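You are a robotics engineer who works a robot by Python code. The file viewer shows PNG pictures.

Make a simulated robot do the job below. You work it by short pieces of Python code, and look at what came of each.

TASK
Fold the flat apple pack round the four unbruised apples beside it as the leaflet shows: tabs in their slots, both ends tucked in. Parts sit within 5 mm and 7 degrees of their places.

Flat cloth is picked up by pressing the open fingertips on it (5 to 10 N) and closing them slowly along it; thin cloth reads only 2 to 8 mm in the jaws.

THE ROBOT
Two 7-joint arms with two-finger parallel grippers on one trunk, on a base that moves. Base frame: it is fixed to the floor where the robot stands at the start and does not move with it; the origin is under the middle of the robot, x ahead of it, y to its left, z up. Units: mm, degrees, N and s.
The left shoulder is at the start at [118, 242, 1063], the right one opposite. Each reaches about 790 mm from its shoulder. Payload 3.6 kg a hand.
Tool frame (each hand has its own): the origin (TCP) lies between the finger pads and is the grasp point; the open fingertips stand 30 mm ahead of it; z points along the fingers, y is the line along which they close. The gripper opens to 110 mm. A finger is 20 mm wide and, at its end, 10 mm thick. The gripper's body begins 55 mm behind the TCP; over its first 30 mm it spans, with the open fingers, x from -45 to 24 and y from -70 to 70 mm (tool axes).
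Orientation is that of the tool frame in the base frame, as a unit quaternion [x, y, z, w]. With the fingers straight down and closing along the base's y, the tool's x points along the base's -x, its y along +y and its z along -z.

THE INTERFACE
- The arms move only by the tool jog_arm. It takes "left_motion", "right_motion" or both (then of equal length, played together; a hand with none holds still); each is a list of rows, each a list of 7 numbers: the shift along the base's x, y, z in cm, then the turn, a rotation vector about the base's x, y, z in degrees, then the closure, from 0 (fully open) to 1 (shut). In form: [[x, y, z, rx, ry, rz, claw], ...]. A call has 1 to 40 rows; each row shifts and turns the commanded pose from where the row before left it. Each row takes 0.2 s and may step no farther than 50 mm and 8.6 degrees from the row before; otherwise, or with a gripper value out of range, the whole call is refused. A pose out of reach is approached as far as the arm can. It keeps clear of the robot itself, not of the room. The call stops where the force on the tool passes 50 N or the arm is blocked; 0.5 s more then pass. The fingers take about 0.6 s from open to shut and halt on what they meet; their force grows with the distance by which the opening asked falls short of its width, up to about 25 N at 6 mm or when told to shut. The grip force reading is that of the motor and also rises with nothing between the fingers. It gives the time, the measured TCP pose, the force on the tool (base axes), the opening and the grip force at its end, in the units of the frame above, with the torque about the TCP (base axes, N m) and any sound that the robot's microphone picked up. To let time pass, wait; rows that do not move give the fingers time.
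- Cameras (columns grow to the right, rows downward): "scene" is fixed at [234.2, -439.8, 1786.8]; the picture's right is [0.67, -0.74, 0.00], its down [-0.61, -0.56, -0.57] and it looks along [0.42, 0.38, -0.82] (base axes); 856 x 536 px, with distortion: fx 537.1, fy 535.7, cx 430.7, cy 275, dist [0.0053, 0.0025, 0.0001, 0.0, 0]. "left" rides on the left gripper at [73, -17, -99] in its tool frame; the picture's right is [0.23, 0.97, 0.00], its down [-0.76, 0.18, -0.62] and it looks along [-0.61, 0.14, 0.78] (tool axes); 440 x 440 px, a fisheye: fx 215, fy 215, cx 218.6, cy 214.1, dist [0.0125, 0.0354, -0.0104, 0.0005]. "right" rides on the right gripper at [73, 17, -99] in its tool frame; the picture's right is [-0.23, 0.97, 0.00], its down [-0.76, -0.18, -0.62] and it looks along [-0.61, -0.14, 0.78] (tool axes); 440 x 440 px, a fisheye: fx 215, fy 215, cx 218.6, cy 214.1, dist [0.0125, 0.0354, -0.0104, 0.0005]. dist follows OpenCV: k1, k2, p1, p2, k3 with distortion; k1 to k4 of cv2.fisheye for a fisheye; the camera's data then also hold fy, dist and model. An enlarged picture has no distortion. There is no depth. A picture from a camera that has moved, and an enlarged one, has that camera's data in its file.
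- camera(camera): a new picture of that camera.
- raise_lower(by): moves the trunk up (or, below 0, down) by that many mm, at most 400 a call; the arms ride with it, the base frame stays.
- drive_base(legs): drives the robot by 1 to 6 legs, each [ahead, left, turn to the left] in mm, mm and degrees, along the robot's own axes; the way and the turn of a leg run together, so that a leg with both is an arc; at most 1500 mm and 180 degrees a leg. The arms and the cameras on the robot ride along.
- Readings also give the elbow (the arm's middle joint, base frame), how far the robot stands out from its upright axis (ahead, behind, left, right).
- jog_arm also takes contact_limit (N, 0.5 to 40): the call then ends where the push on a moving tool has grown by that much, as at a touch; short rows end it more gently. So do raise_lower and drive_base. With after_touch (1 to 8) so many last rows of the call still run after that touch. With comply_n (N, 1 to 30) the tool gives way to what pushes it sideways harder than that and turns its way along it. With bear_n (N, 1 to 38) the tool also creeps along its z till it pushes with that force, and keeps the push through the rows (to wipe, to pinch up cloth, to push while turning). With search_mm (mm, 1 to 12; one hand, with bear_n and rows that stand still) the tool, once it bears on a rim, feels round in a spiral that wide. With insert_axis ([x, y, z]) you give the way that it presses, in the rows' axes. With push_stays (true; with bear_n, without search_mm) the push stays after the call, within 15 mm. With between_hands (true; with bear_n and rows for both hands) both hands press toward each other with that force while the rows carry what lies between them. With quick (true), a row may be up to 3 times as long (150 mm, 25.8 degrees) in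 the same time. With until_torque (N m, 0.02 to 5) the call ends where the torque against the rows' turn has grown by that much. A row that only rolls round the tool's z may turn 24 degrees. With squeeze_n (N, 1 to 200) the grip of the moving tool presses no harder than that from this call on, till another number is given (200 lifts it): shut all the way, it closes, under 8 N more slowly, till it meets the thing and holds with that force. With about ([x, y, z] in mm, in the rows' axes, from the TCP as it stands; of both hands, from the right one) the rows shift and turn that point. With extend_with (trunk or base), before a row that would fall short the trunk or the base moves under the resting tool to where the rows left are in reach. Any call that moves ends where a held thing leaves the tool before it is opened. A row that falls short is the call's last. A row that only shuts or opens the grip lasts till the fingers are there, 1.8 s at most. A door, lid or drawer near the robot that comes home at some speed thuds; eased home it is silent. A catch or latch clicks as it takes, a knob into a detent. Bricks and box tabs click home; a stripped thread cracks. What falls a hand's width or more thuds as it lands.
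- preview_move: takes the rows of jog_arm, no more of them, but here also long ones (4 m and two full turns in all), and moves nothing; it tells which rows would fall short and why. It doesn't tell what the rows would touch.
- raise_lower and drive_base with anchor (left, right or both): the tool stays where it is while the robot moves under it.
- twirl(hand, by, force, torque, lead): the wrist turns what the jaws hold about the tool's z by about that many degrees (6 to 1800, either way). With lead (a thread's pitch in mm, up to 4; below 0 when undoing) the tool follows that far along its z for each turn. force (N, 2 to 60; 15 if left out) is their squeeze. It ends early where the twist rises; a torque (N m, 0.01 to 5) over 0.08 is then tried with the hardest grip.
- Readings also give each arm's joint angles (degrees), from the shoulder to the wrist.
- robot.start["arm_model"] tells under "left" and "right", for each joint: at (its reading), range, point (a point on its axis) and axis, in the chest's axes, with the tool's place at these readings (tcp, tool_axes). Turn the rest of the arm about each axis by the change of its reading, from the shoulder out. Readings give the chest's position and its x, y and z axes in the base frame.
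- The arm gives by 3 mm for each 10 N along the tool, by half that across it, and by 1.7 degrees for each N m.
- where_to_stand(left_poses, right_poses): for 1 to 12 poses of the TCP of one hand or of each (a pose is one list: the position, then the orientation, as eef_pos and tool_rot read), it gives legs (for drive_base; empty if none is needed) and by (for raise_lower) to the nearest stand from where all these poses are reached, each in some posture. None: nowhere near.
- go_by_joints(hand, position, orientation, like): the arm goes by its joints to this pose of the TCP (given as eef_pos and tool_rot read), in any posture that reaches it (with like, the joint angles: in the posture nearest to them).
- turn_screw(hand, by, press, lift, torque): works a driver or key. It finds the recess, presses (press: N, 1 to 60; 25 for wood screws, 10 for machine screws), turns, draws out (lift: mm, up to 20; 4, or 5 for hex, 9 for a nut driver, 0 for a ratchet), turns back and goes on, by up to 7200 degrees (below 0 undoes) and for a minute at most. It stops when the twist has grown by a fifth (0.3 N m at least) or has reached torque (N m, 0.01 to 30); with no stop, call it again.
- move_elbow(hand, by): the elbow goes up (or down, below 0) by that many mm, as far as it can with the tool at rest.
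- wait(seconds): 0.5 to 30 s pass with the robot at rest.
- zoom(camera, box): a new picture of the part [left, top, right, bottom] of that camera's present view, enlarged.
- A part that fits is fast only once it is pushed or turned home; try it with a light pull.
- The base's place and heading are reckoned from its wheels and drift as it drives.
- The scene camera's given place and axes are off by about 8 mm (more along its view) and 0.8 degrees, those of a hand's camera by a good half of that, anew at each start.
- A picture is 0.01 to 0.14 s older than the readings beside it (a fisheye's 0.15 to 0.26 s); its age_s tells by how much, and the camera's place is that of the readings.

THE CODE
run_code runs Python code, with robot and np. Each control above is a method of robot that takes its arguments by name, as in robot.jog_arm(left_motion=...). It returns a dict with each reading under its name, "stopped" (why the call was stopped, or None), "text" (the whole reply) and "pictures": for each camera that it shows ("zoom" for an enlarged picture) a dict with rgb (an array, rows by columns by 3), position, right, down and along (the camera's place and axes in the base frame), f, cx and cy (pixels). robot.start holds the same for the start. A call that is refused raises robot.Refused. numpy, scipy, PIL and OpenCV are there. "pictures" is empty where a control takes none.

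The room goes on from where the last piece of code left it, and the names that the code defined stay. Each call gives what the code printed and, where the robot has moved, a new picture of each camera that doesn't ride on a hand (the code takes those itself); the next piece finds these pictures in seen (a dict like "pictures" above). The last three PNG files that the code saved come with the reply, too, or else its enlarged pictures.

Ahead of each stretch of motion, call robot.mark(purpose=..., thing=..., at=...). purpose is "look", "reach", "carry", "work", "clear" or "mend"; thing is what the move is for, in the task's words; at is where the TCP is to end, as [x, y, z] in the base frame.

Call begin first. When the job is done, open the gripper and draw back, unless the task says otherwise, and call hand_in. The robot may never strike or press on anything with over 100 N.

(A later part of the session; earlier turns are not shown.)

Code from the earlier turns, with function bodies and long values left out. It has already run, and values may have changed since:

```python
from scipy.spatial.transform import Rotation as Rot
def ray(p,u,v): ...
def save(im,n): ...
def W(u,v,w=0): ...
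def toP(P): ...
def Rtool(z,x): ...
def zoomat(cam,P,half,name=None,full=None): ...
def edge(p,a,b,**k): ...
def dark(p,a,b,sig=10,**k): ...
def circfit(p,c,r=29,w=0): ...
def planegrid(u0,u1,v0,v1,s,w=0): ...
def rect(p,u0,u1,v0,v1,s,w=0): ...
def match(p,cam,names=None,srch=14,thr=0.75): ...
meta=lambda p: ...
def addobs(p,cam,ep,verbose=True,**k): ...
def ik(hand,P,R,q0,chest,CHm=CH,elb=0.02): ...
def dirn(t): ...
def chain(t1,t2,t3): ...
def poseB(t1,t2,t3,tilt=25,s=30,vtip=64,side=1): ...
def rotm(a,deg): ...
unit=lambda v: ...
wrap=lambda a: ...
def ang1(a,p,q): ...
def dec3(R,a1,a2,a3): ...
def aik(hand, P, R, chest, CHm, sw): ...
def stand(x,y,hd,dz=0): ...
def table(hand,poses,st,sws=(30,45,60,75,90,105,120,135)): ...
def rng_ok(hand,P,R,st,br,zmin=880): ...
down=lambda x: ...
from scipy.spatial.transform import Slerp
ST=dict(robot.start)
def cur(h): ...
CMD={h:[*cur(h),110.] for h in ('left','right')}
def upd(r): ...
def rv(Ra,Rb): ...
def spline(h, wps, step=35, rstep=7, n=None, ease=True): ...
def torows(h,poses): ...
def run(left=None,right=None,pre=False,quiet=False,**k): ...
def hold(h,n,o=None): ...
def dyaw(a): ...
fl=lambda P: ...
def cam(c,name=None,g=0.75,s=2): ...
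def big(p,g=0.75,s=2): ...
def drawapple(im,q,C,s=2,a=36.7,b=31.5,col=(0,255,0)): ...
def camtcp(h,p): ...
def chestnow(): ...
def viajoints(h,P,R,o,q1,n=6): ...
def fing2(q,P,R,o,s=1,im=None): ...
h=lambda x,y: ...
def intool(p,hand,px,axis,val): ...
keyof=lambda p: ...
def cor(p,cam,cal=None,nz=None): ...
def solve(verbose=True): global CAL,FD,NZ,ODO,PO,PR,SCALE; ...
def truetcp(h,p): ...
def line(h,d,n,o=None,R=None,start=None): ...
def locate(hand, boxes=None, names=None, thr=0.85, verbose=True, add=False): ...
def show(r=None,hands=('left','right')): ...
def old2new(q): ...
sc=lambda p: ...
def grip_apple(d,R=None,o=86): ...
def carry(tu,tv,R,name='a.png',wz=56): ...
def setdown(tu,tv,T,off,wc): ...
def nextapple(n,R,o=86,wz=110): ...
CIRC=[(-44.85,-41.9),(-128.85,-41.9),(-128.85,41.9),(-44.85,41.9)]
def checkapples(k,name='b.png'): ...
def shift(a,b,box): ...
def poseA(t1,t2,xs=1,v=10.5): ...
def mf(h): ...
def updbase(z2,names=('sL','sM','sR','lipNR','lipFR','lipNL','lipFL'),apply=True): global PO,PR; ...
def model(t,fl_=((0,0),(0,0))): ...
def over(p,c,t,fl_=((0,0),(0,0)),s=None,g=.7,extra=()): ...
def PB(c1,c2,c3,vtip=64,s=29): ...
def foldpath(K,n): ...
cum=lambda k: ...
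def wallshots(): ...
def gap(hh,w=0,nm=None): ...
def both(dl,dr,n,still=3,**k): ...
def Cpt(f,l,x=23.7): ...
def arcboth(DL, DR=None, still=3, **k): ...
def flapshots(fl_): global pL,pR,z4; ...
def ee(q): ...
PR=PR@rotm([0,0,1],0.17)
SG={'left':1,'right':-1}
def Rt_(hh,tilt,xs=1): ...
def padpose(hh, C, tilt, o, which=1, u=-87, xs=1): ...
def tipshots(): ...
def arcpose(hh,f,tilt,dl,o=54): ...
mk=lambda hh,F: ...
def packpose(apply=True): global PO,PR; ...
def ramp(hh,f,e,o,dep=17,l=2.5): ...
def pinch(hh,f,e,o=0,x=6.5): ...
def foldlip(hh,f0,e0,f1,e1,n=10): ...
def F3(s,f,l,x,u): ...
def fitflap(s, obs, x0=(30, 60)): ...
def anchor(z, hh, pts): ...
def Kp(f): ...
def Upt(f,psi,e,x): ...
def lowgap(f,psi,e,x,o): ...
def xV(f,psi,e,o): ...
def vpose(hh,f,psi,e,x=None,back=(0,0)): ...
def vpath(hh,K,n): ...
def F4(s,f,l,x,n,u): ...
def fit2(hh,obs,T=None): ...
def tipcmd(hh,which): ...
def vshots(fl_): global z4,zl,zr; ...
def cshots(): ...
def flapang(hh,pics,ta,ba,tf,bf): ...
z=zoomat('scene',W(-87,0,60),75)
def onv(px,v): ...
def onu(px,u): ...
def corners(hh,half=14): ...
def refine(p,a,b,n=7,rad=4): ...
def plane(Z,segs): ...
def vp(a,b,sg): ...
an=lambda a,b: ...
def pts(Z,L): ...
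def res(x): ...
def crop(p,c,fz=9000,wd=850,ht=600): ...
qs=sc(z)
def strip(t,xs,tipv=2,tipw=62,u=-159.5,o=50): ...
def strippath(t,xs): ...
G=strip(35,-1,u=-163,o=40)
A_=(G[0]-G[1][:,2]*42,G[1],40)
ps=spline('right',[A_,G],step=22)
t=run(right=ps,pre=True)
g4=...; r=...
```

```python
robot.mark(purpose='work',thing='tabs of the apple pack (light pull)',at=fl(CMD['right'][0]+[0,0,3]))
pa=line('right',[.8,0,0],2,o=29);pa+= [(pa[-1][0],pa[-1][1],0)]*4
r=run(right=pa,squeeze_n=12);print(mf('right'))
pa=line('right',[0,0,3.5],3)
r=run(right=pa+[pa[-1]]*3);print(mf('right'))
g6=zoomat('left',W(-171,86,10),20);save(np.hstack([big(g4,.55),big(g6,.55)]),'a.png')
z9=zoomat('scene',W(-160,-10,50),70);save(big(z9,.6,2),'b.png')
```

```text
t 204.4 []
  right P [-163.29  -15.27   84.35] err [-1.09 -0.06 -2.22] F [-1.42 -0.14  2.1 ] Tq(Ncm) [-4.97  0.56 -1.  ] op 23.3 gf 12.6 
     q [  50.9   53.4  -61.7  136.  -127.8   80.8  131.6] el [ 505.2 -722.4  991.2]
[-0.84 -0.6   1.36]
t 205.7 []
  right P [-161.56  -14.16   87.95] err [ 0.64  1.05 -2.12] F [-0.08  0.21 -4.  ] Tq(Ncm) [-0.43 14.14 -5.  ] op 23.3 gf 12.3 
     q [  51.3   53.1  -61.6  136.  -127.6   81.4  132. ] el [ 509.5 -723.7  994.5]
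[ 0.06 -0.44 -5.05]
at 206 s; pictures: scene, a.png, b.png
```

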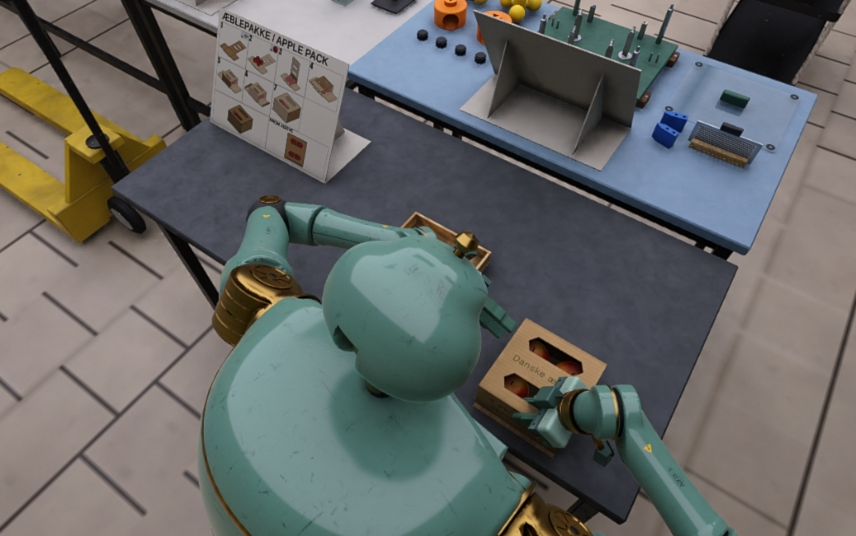

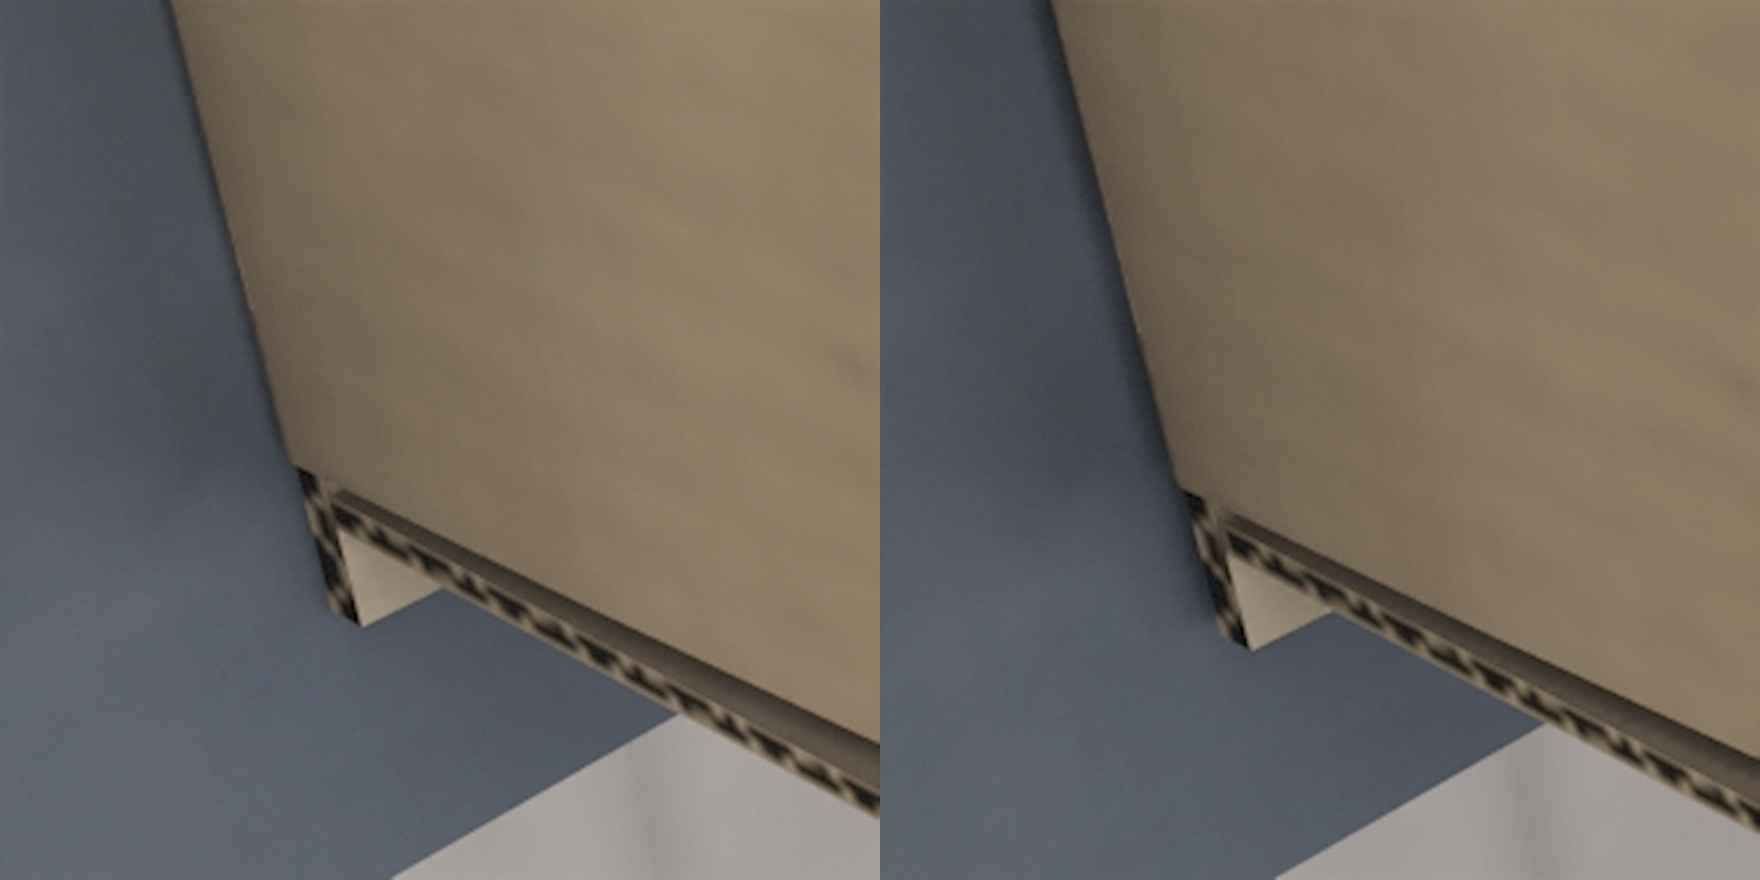

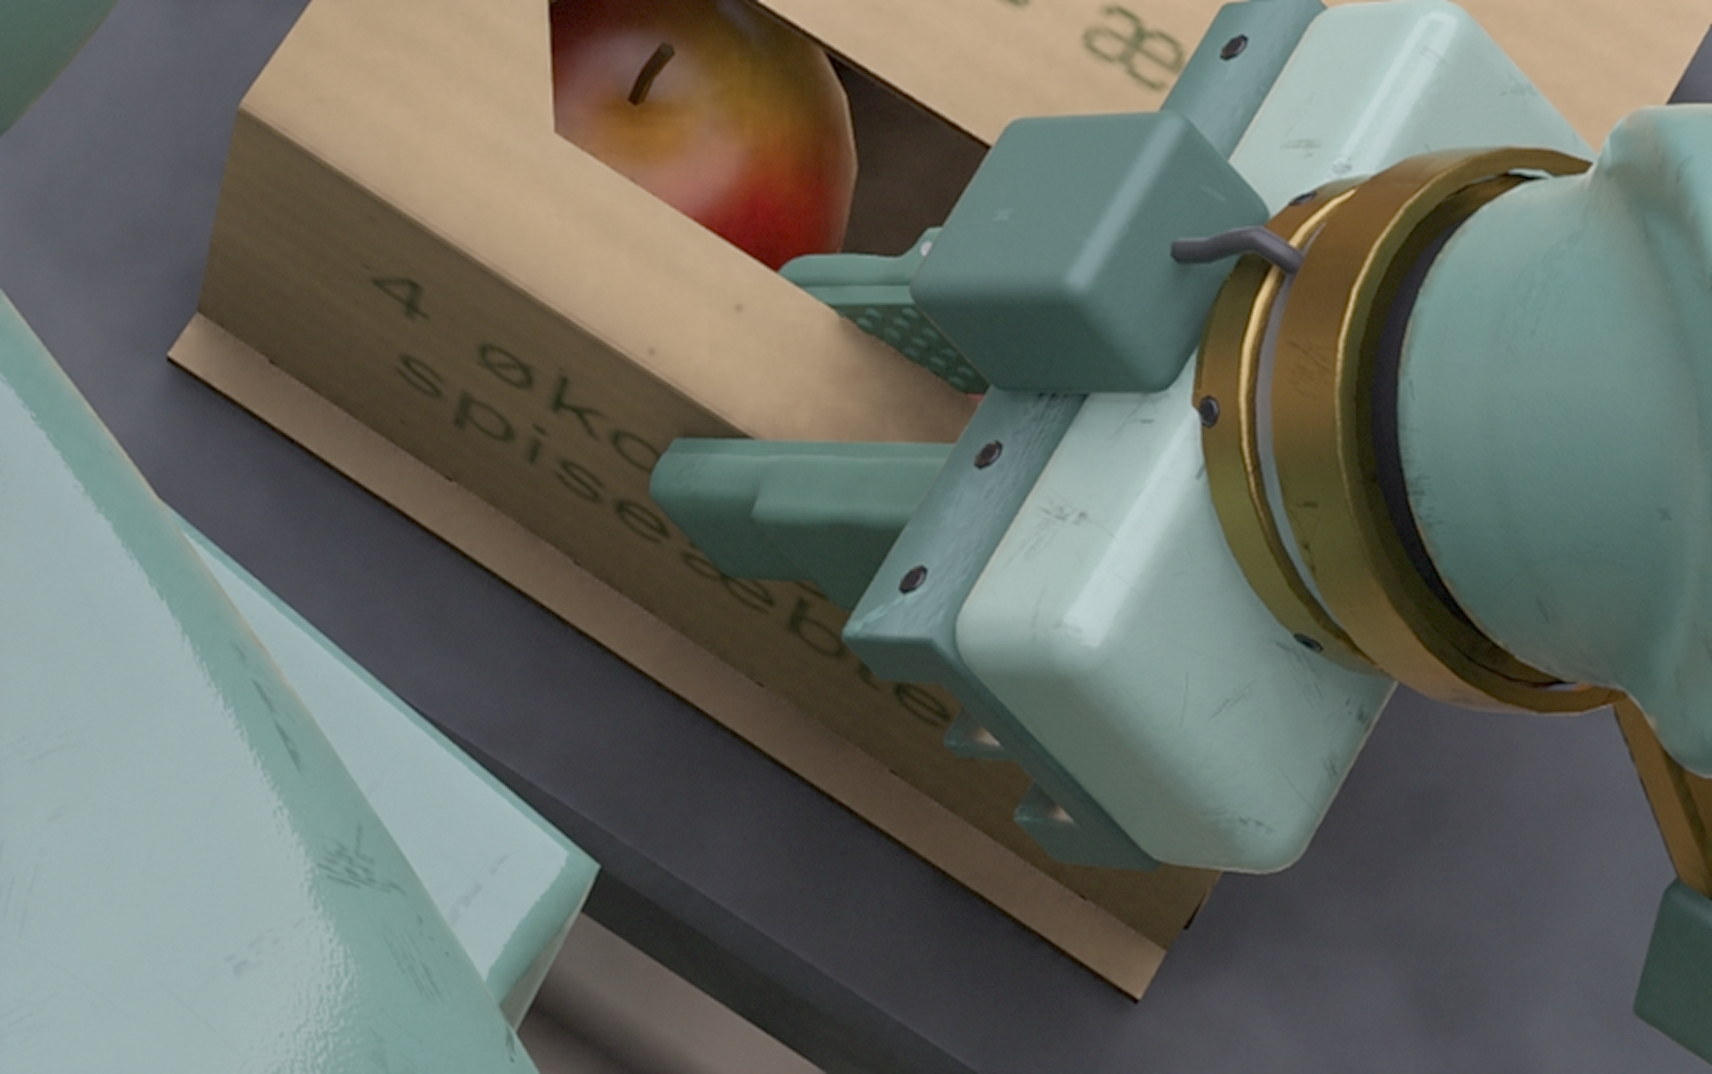

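```python
pa=line('right',[0,0,-5.5],4);pb=[(pa[-1][0],pa[-1][1],0)]+[(pa[-1][0],pa[-1][1],40)]*4
P1,R1,_=pb[-1]
out=P1-R1[:,2]*48;endR=W(-125,-135,205)
sv=CMD['right'];CMD['right']=list(pb[-1]);pc=spline('right',[(out,None,40),(endR,None,110)],step=22);CMD['right']=sv
pl=spline('left',[(CMD['left'][0]+PR@np.array([10,45,35]),None,110)],n=len(pc))
t=run(right=pa+pb+pc,left=hold('left',len(pa+pb))+pl,pre=True)
if t.startswith('every'):
    robot.mark(purpose='work',thing='tabs of the apple pack',at=fl(P1))
    r=run(right=pa+pb[:1])
    robot.mark(purpose='clear',thing='apple pack',at=fl(endR))
    r=run(right=pb[1:])
    if ST['right_opening']>35:
        r=run(right=pc,left=pl,squeeze_n=200)
    packpose()
    z=zoomat('scene',W(-90,0,40),115);im=big(z,.7,2)
    for c in CIRC: drawapple(im,sc(z),W(c[0],c[1],31.5))
    save(im,'a.png')
    gl=zoomat('left',W(-87,86,40),85);gr=zoomat('right',W(-87,-86,40),85);save(np.hstack([big(gl,.6),big(gr,.6)]),'b.png')
```

```text
20 rows: every row is in reach
t 206.8 []
  right P [-162.56  -15.95   86.65] err [-0.36 -0.75  2.08] F [-2.34 -0.24  6.7 ] Tq(Ncm) [-3.98  0.45 -6.  ] op 23.3 gf 12.2 
     q [  50.9   53.4  -61.6  136.  -127.8   80.8  131.6] el [ 505.4 -723.4  990.8]
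t 208.6 []
  right P [-162.07  -16.01   86.15] err [ 0.13 -0.8   1.58] F [-0.57  0.27  0.2 ] Tq(Ncm) [-2.1  -0.77 -1.  ] op 40.3 gf 0.1 
     q [  50.9   53.3  -61.6  136.  -127.8   80.8  131.6] el [ 504.7 -721.4  992.9]
t 211.4 []
  left P [-77.26 158.62 202.85] err [-0.25 -0.39 -1.12] F [ 0.24  0.38 -0.4 ] Tq(Ncm) [ 1.99 -0.22  0.  ] op 107.8 gf 0.1 
     q [  59.7   60.5  -60.2  132.9  109.6  -41.8 -109.8] el [ 502.2  252.1 1037.9]
  right P [-125.08 -133.87  204.45] err [-0.08  1.13 -0.55] F [ 0.04 -0.51  0.1 ] Tq(Ncm) [-1.22 -1.88  2.  ] op 109.6 gf 0.0 
     q [ 62.3  70.8 -45.6 128.2 -98.7  93.8 107.7] el [ 473.6 -774.5 1078.4]
pack shift -0.59 0.12 -0.06 [-0.55 -0.65 -0.65 -0.65 -0.65]
at 211 s; pictures: scene, a.png, b.png
```

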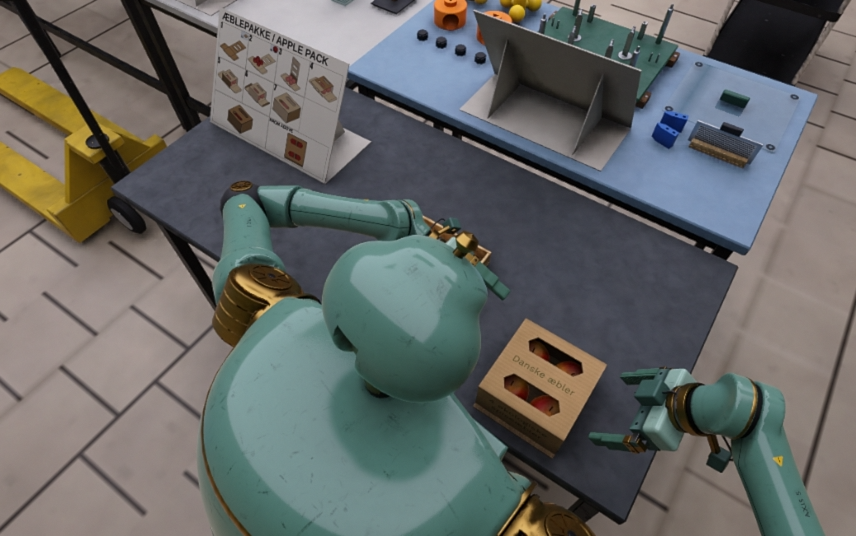

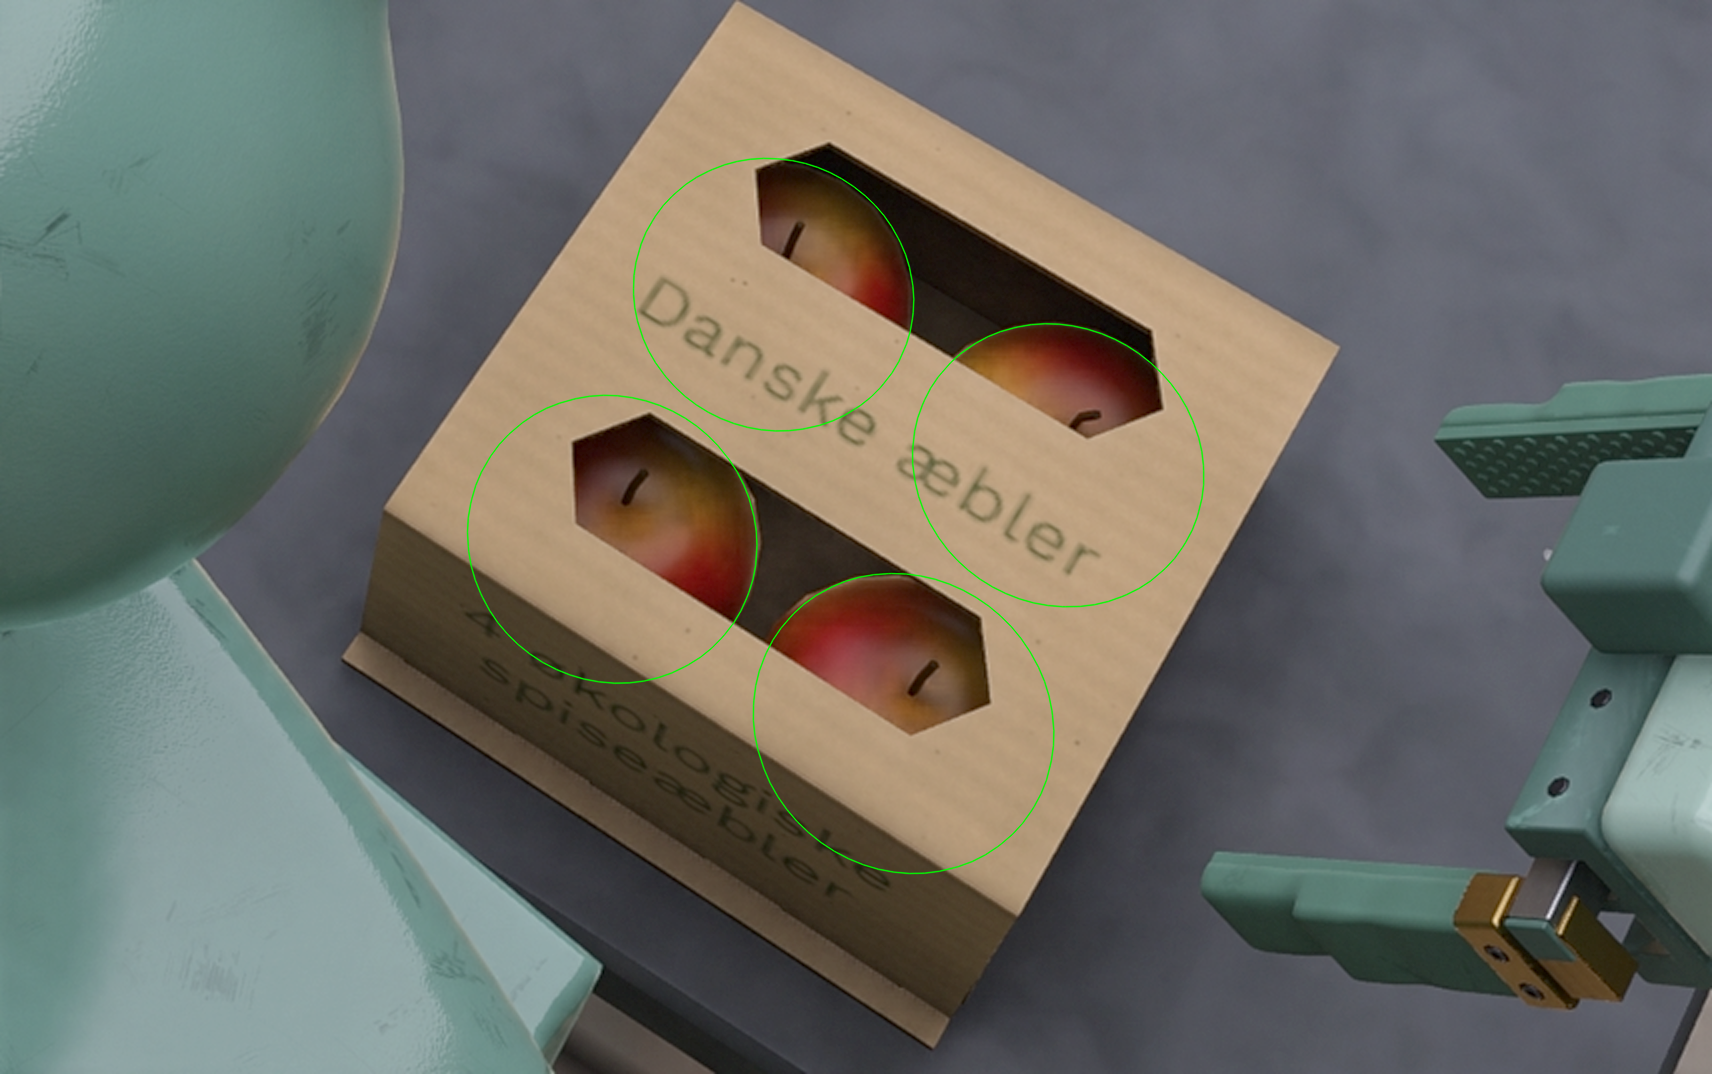

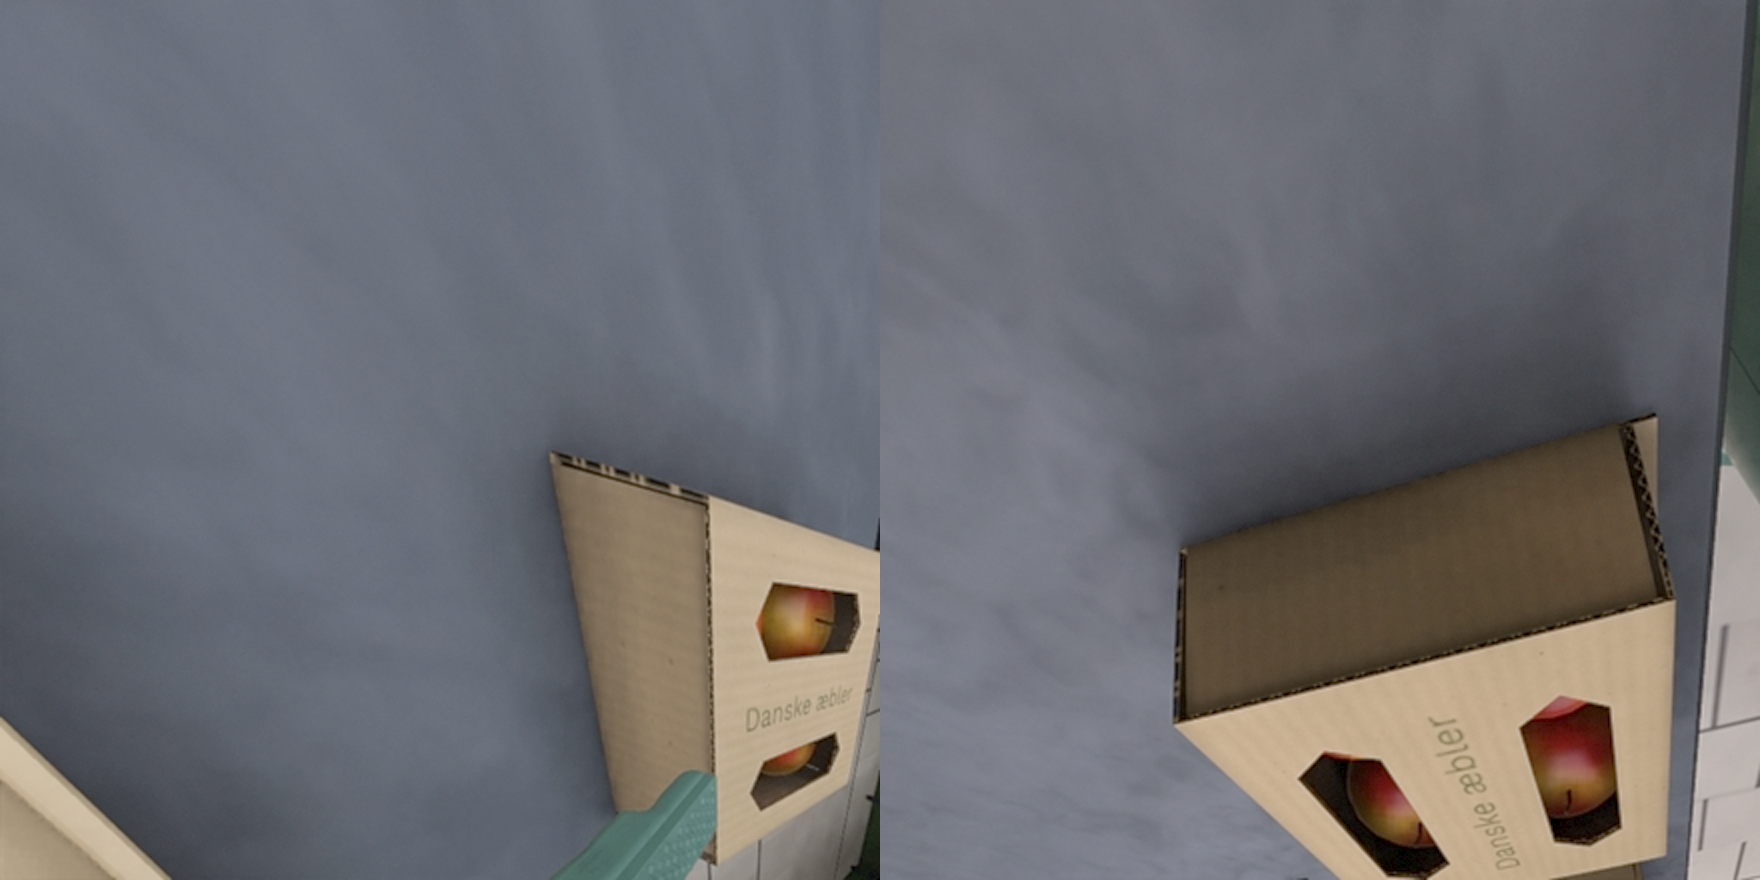

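```python
full=cam('right')
ZR=[zoomat('right',W(-3,-86,45),22,full=full),zoomat('right',W(-171,-86,45),24,full=full),zoomat('right',W(-87,0,80),62,full=full)]
save(np.hstack([big(ZR[0],.5),big(ZR[1],.5)]),'a.png');save(big(ZR[2],.6),'b.png')
```

```text
at 211 s; pictures: a.png, b.png
```

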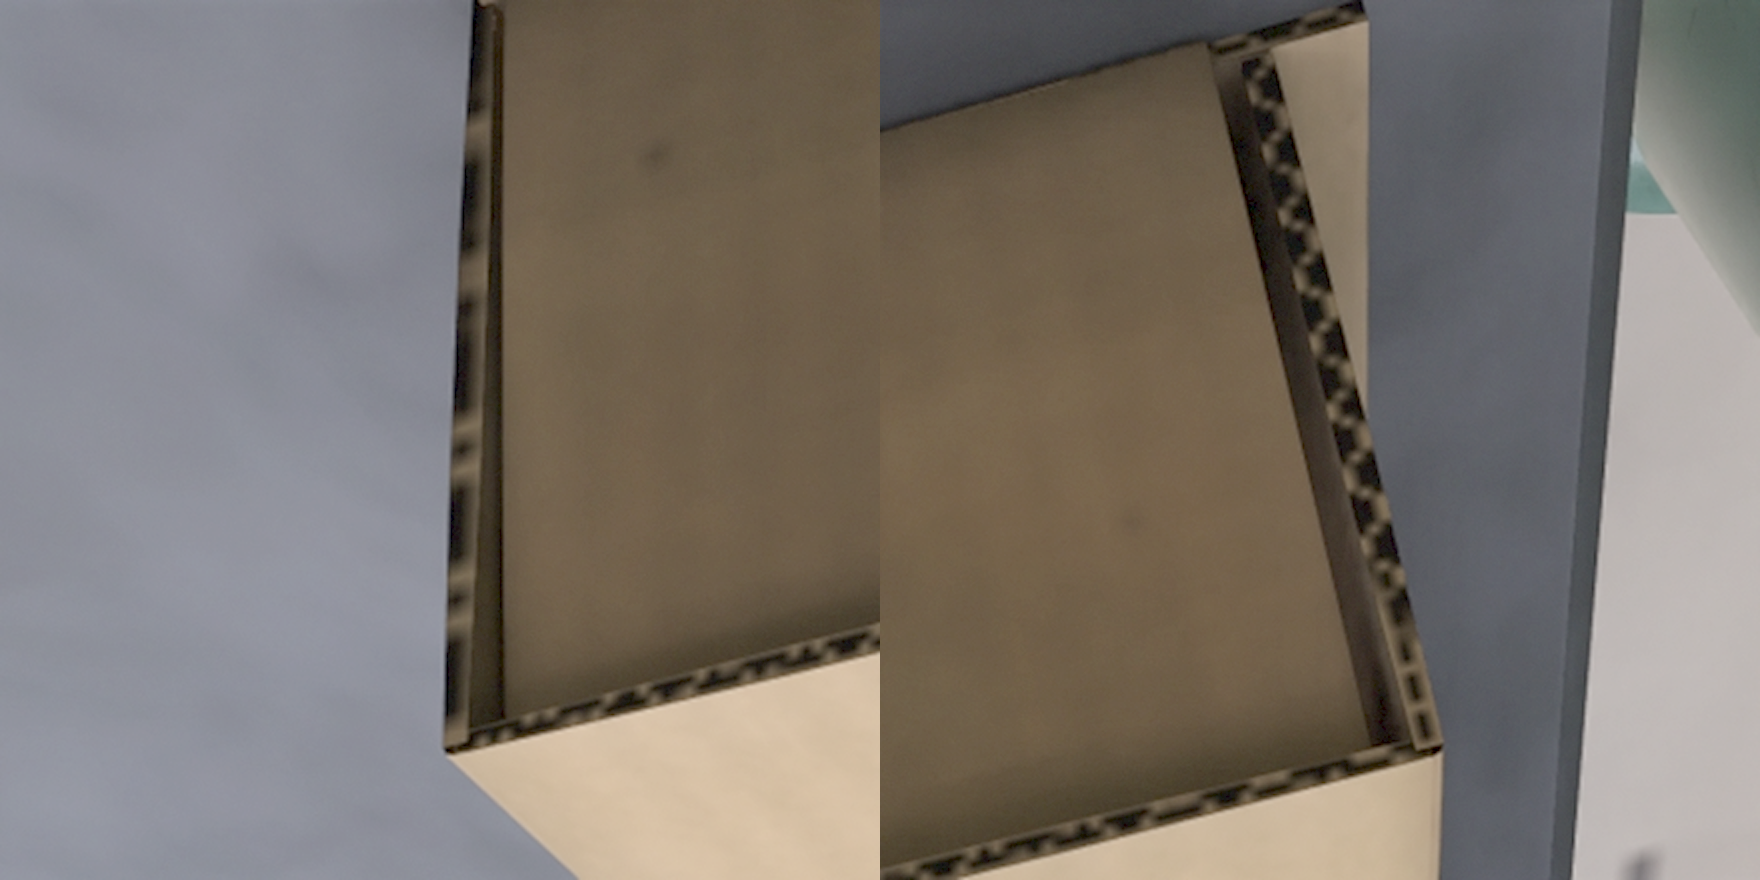

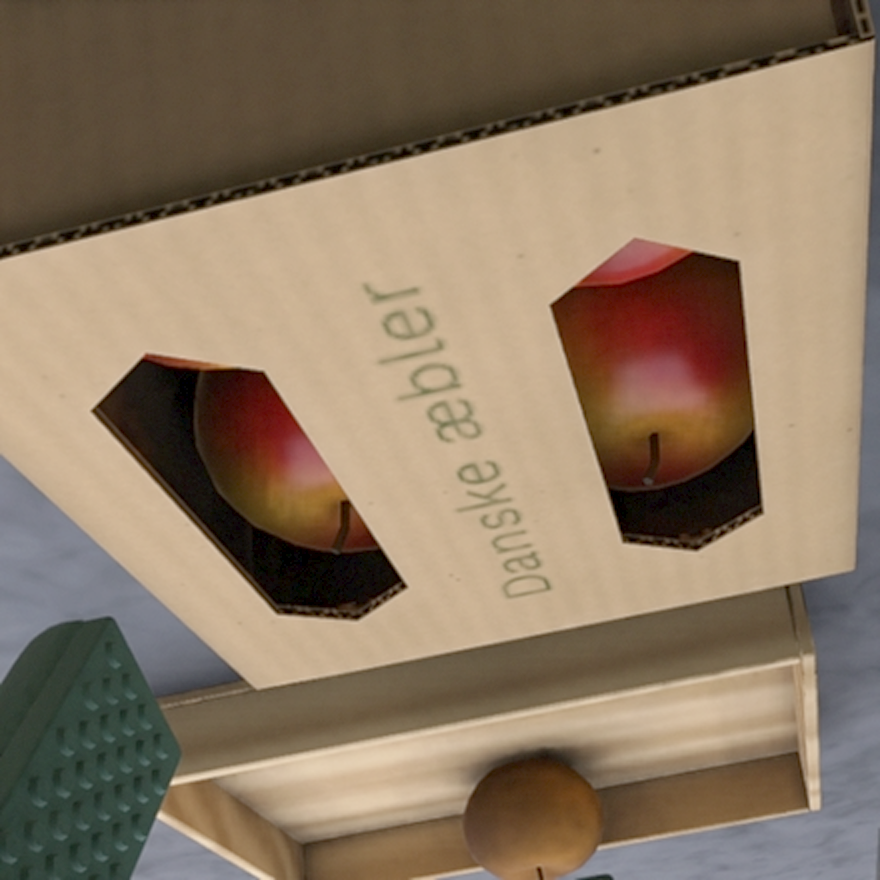

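```python
Lx=dict(fb=[(0,(503,10),(504,715))],ff=[(1,(330,60),(489,738))],wb=[(0,(472,0),(444,746))],
 tb=[(0,(448,755),(580,880)),(2,(0,457),(240,673))],tf=[(2,(873,60),(855,570))])
PL={k:plane(ZR,v) for k,v in Lx.items()};print({k:round(v[1],3) for k,v in PL.items()})
dF=vp(PL['fb'],PL['ff'],[0,0,1]);dV=vp(PL['tb'],PL['tf'],[0,-1,0]);a_=an(dF,dV)
print('right flap',a_,'top edge in by',77.6*np.sin(np.radians(a_-90)))
dW=np.cross(PL['wb'][0],dV);dW*=np.sign(dW[2])/np.linalg.norm(dW);dU=np.cross(dF,dV);dU/=np.linalg.norm(dU);print('back wall',an(dW,dU))
```

```text
{'fb': np.float64(0.008), 'ff': np.float64(0.007), 'wb': np.float64(0.023), 'tb': np.float64(0.006), 'tf': np.float64(0.006)}
right flap 92.9434049639899 top edge in by 3.98472235289947
back wall 90.60280209548537
at 211 s; pictures: none, as the robot has not moved
```

Request:
hand_in()

```text
Handed in.
```

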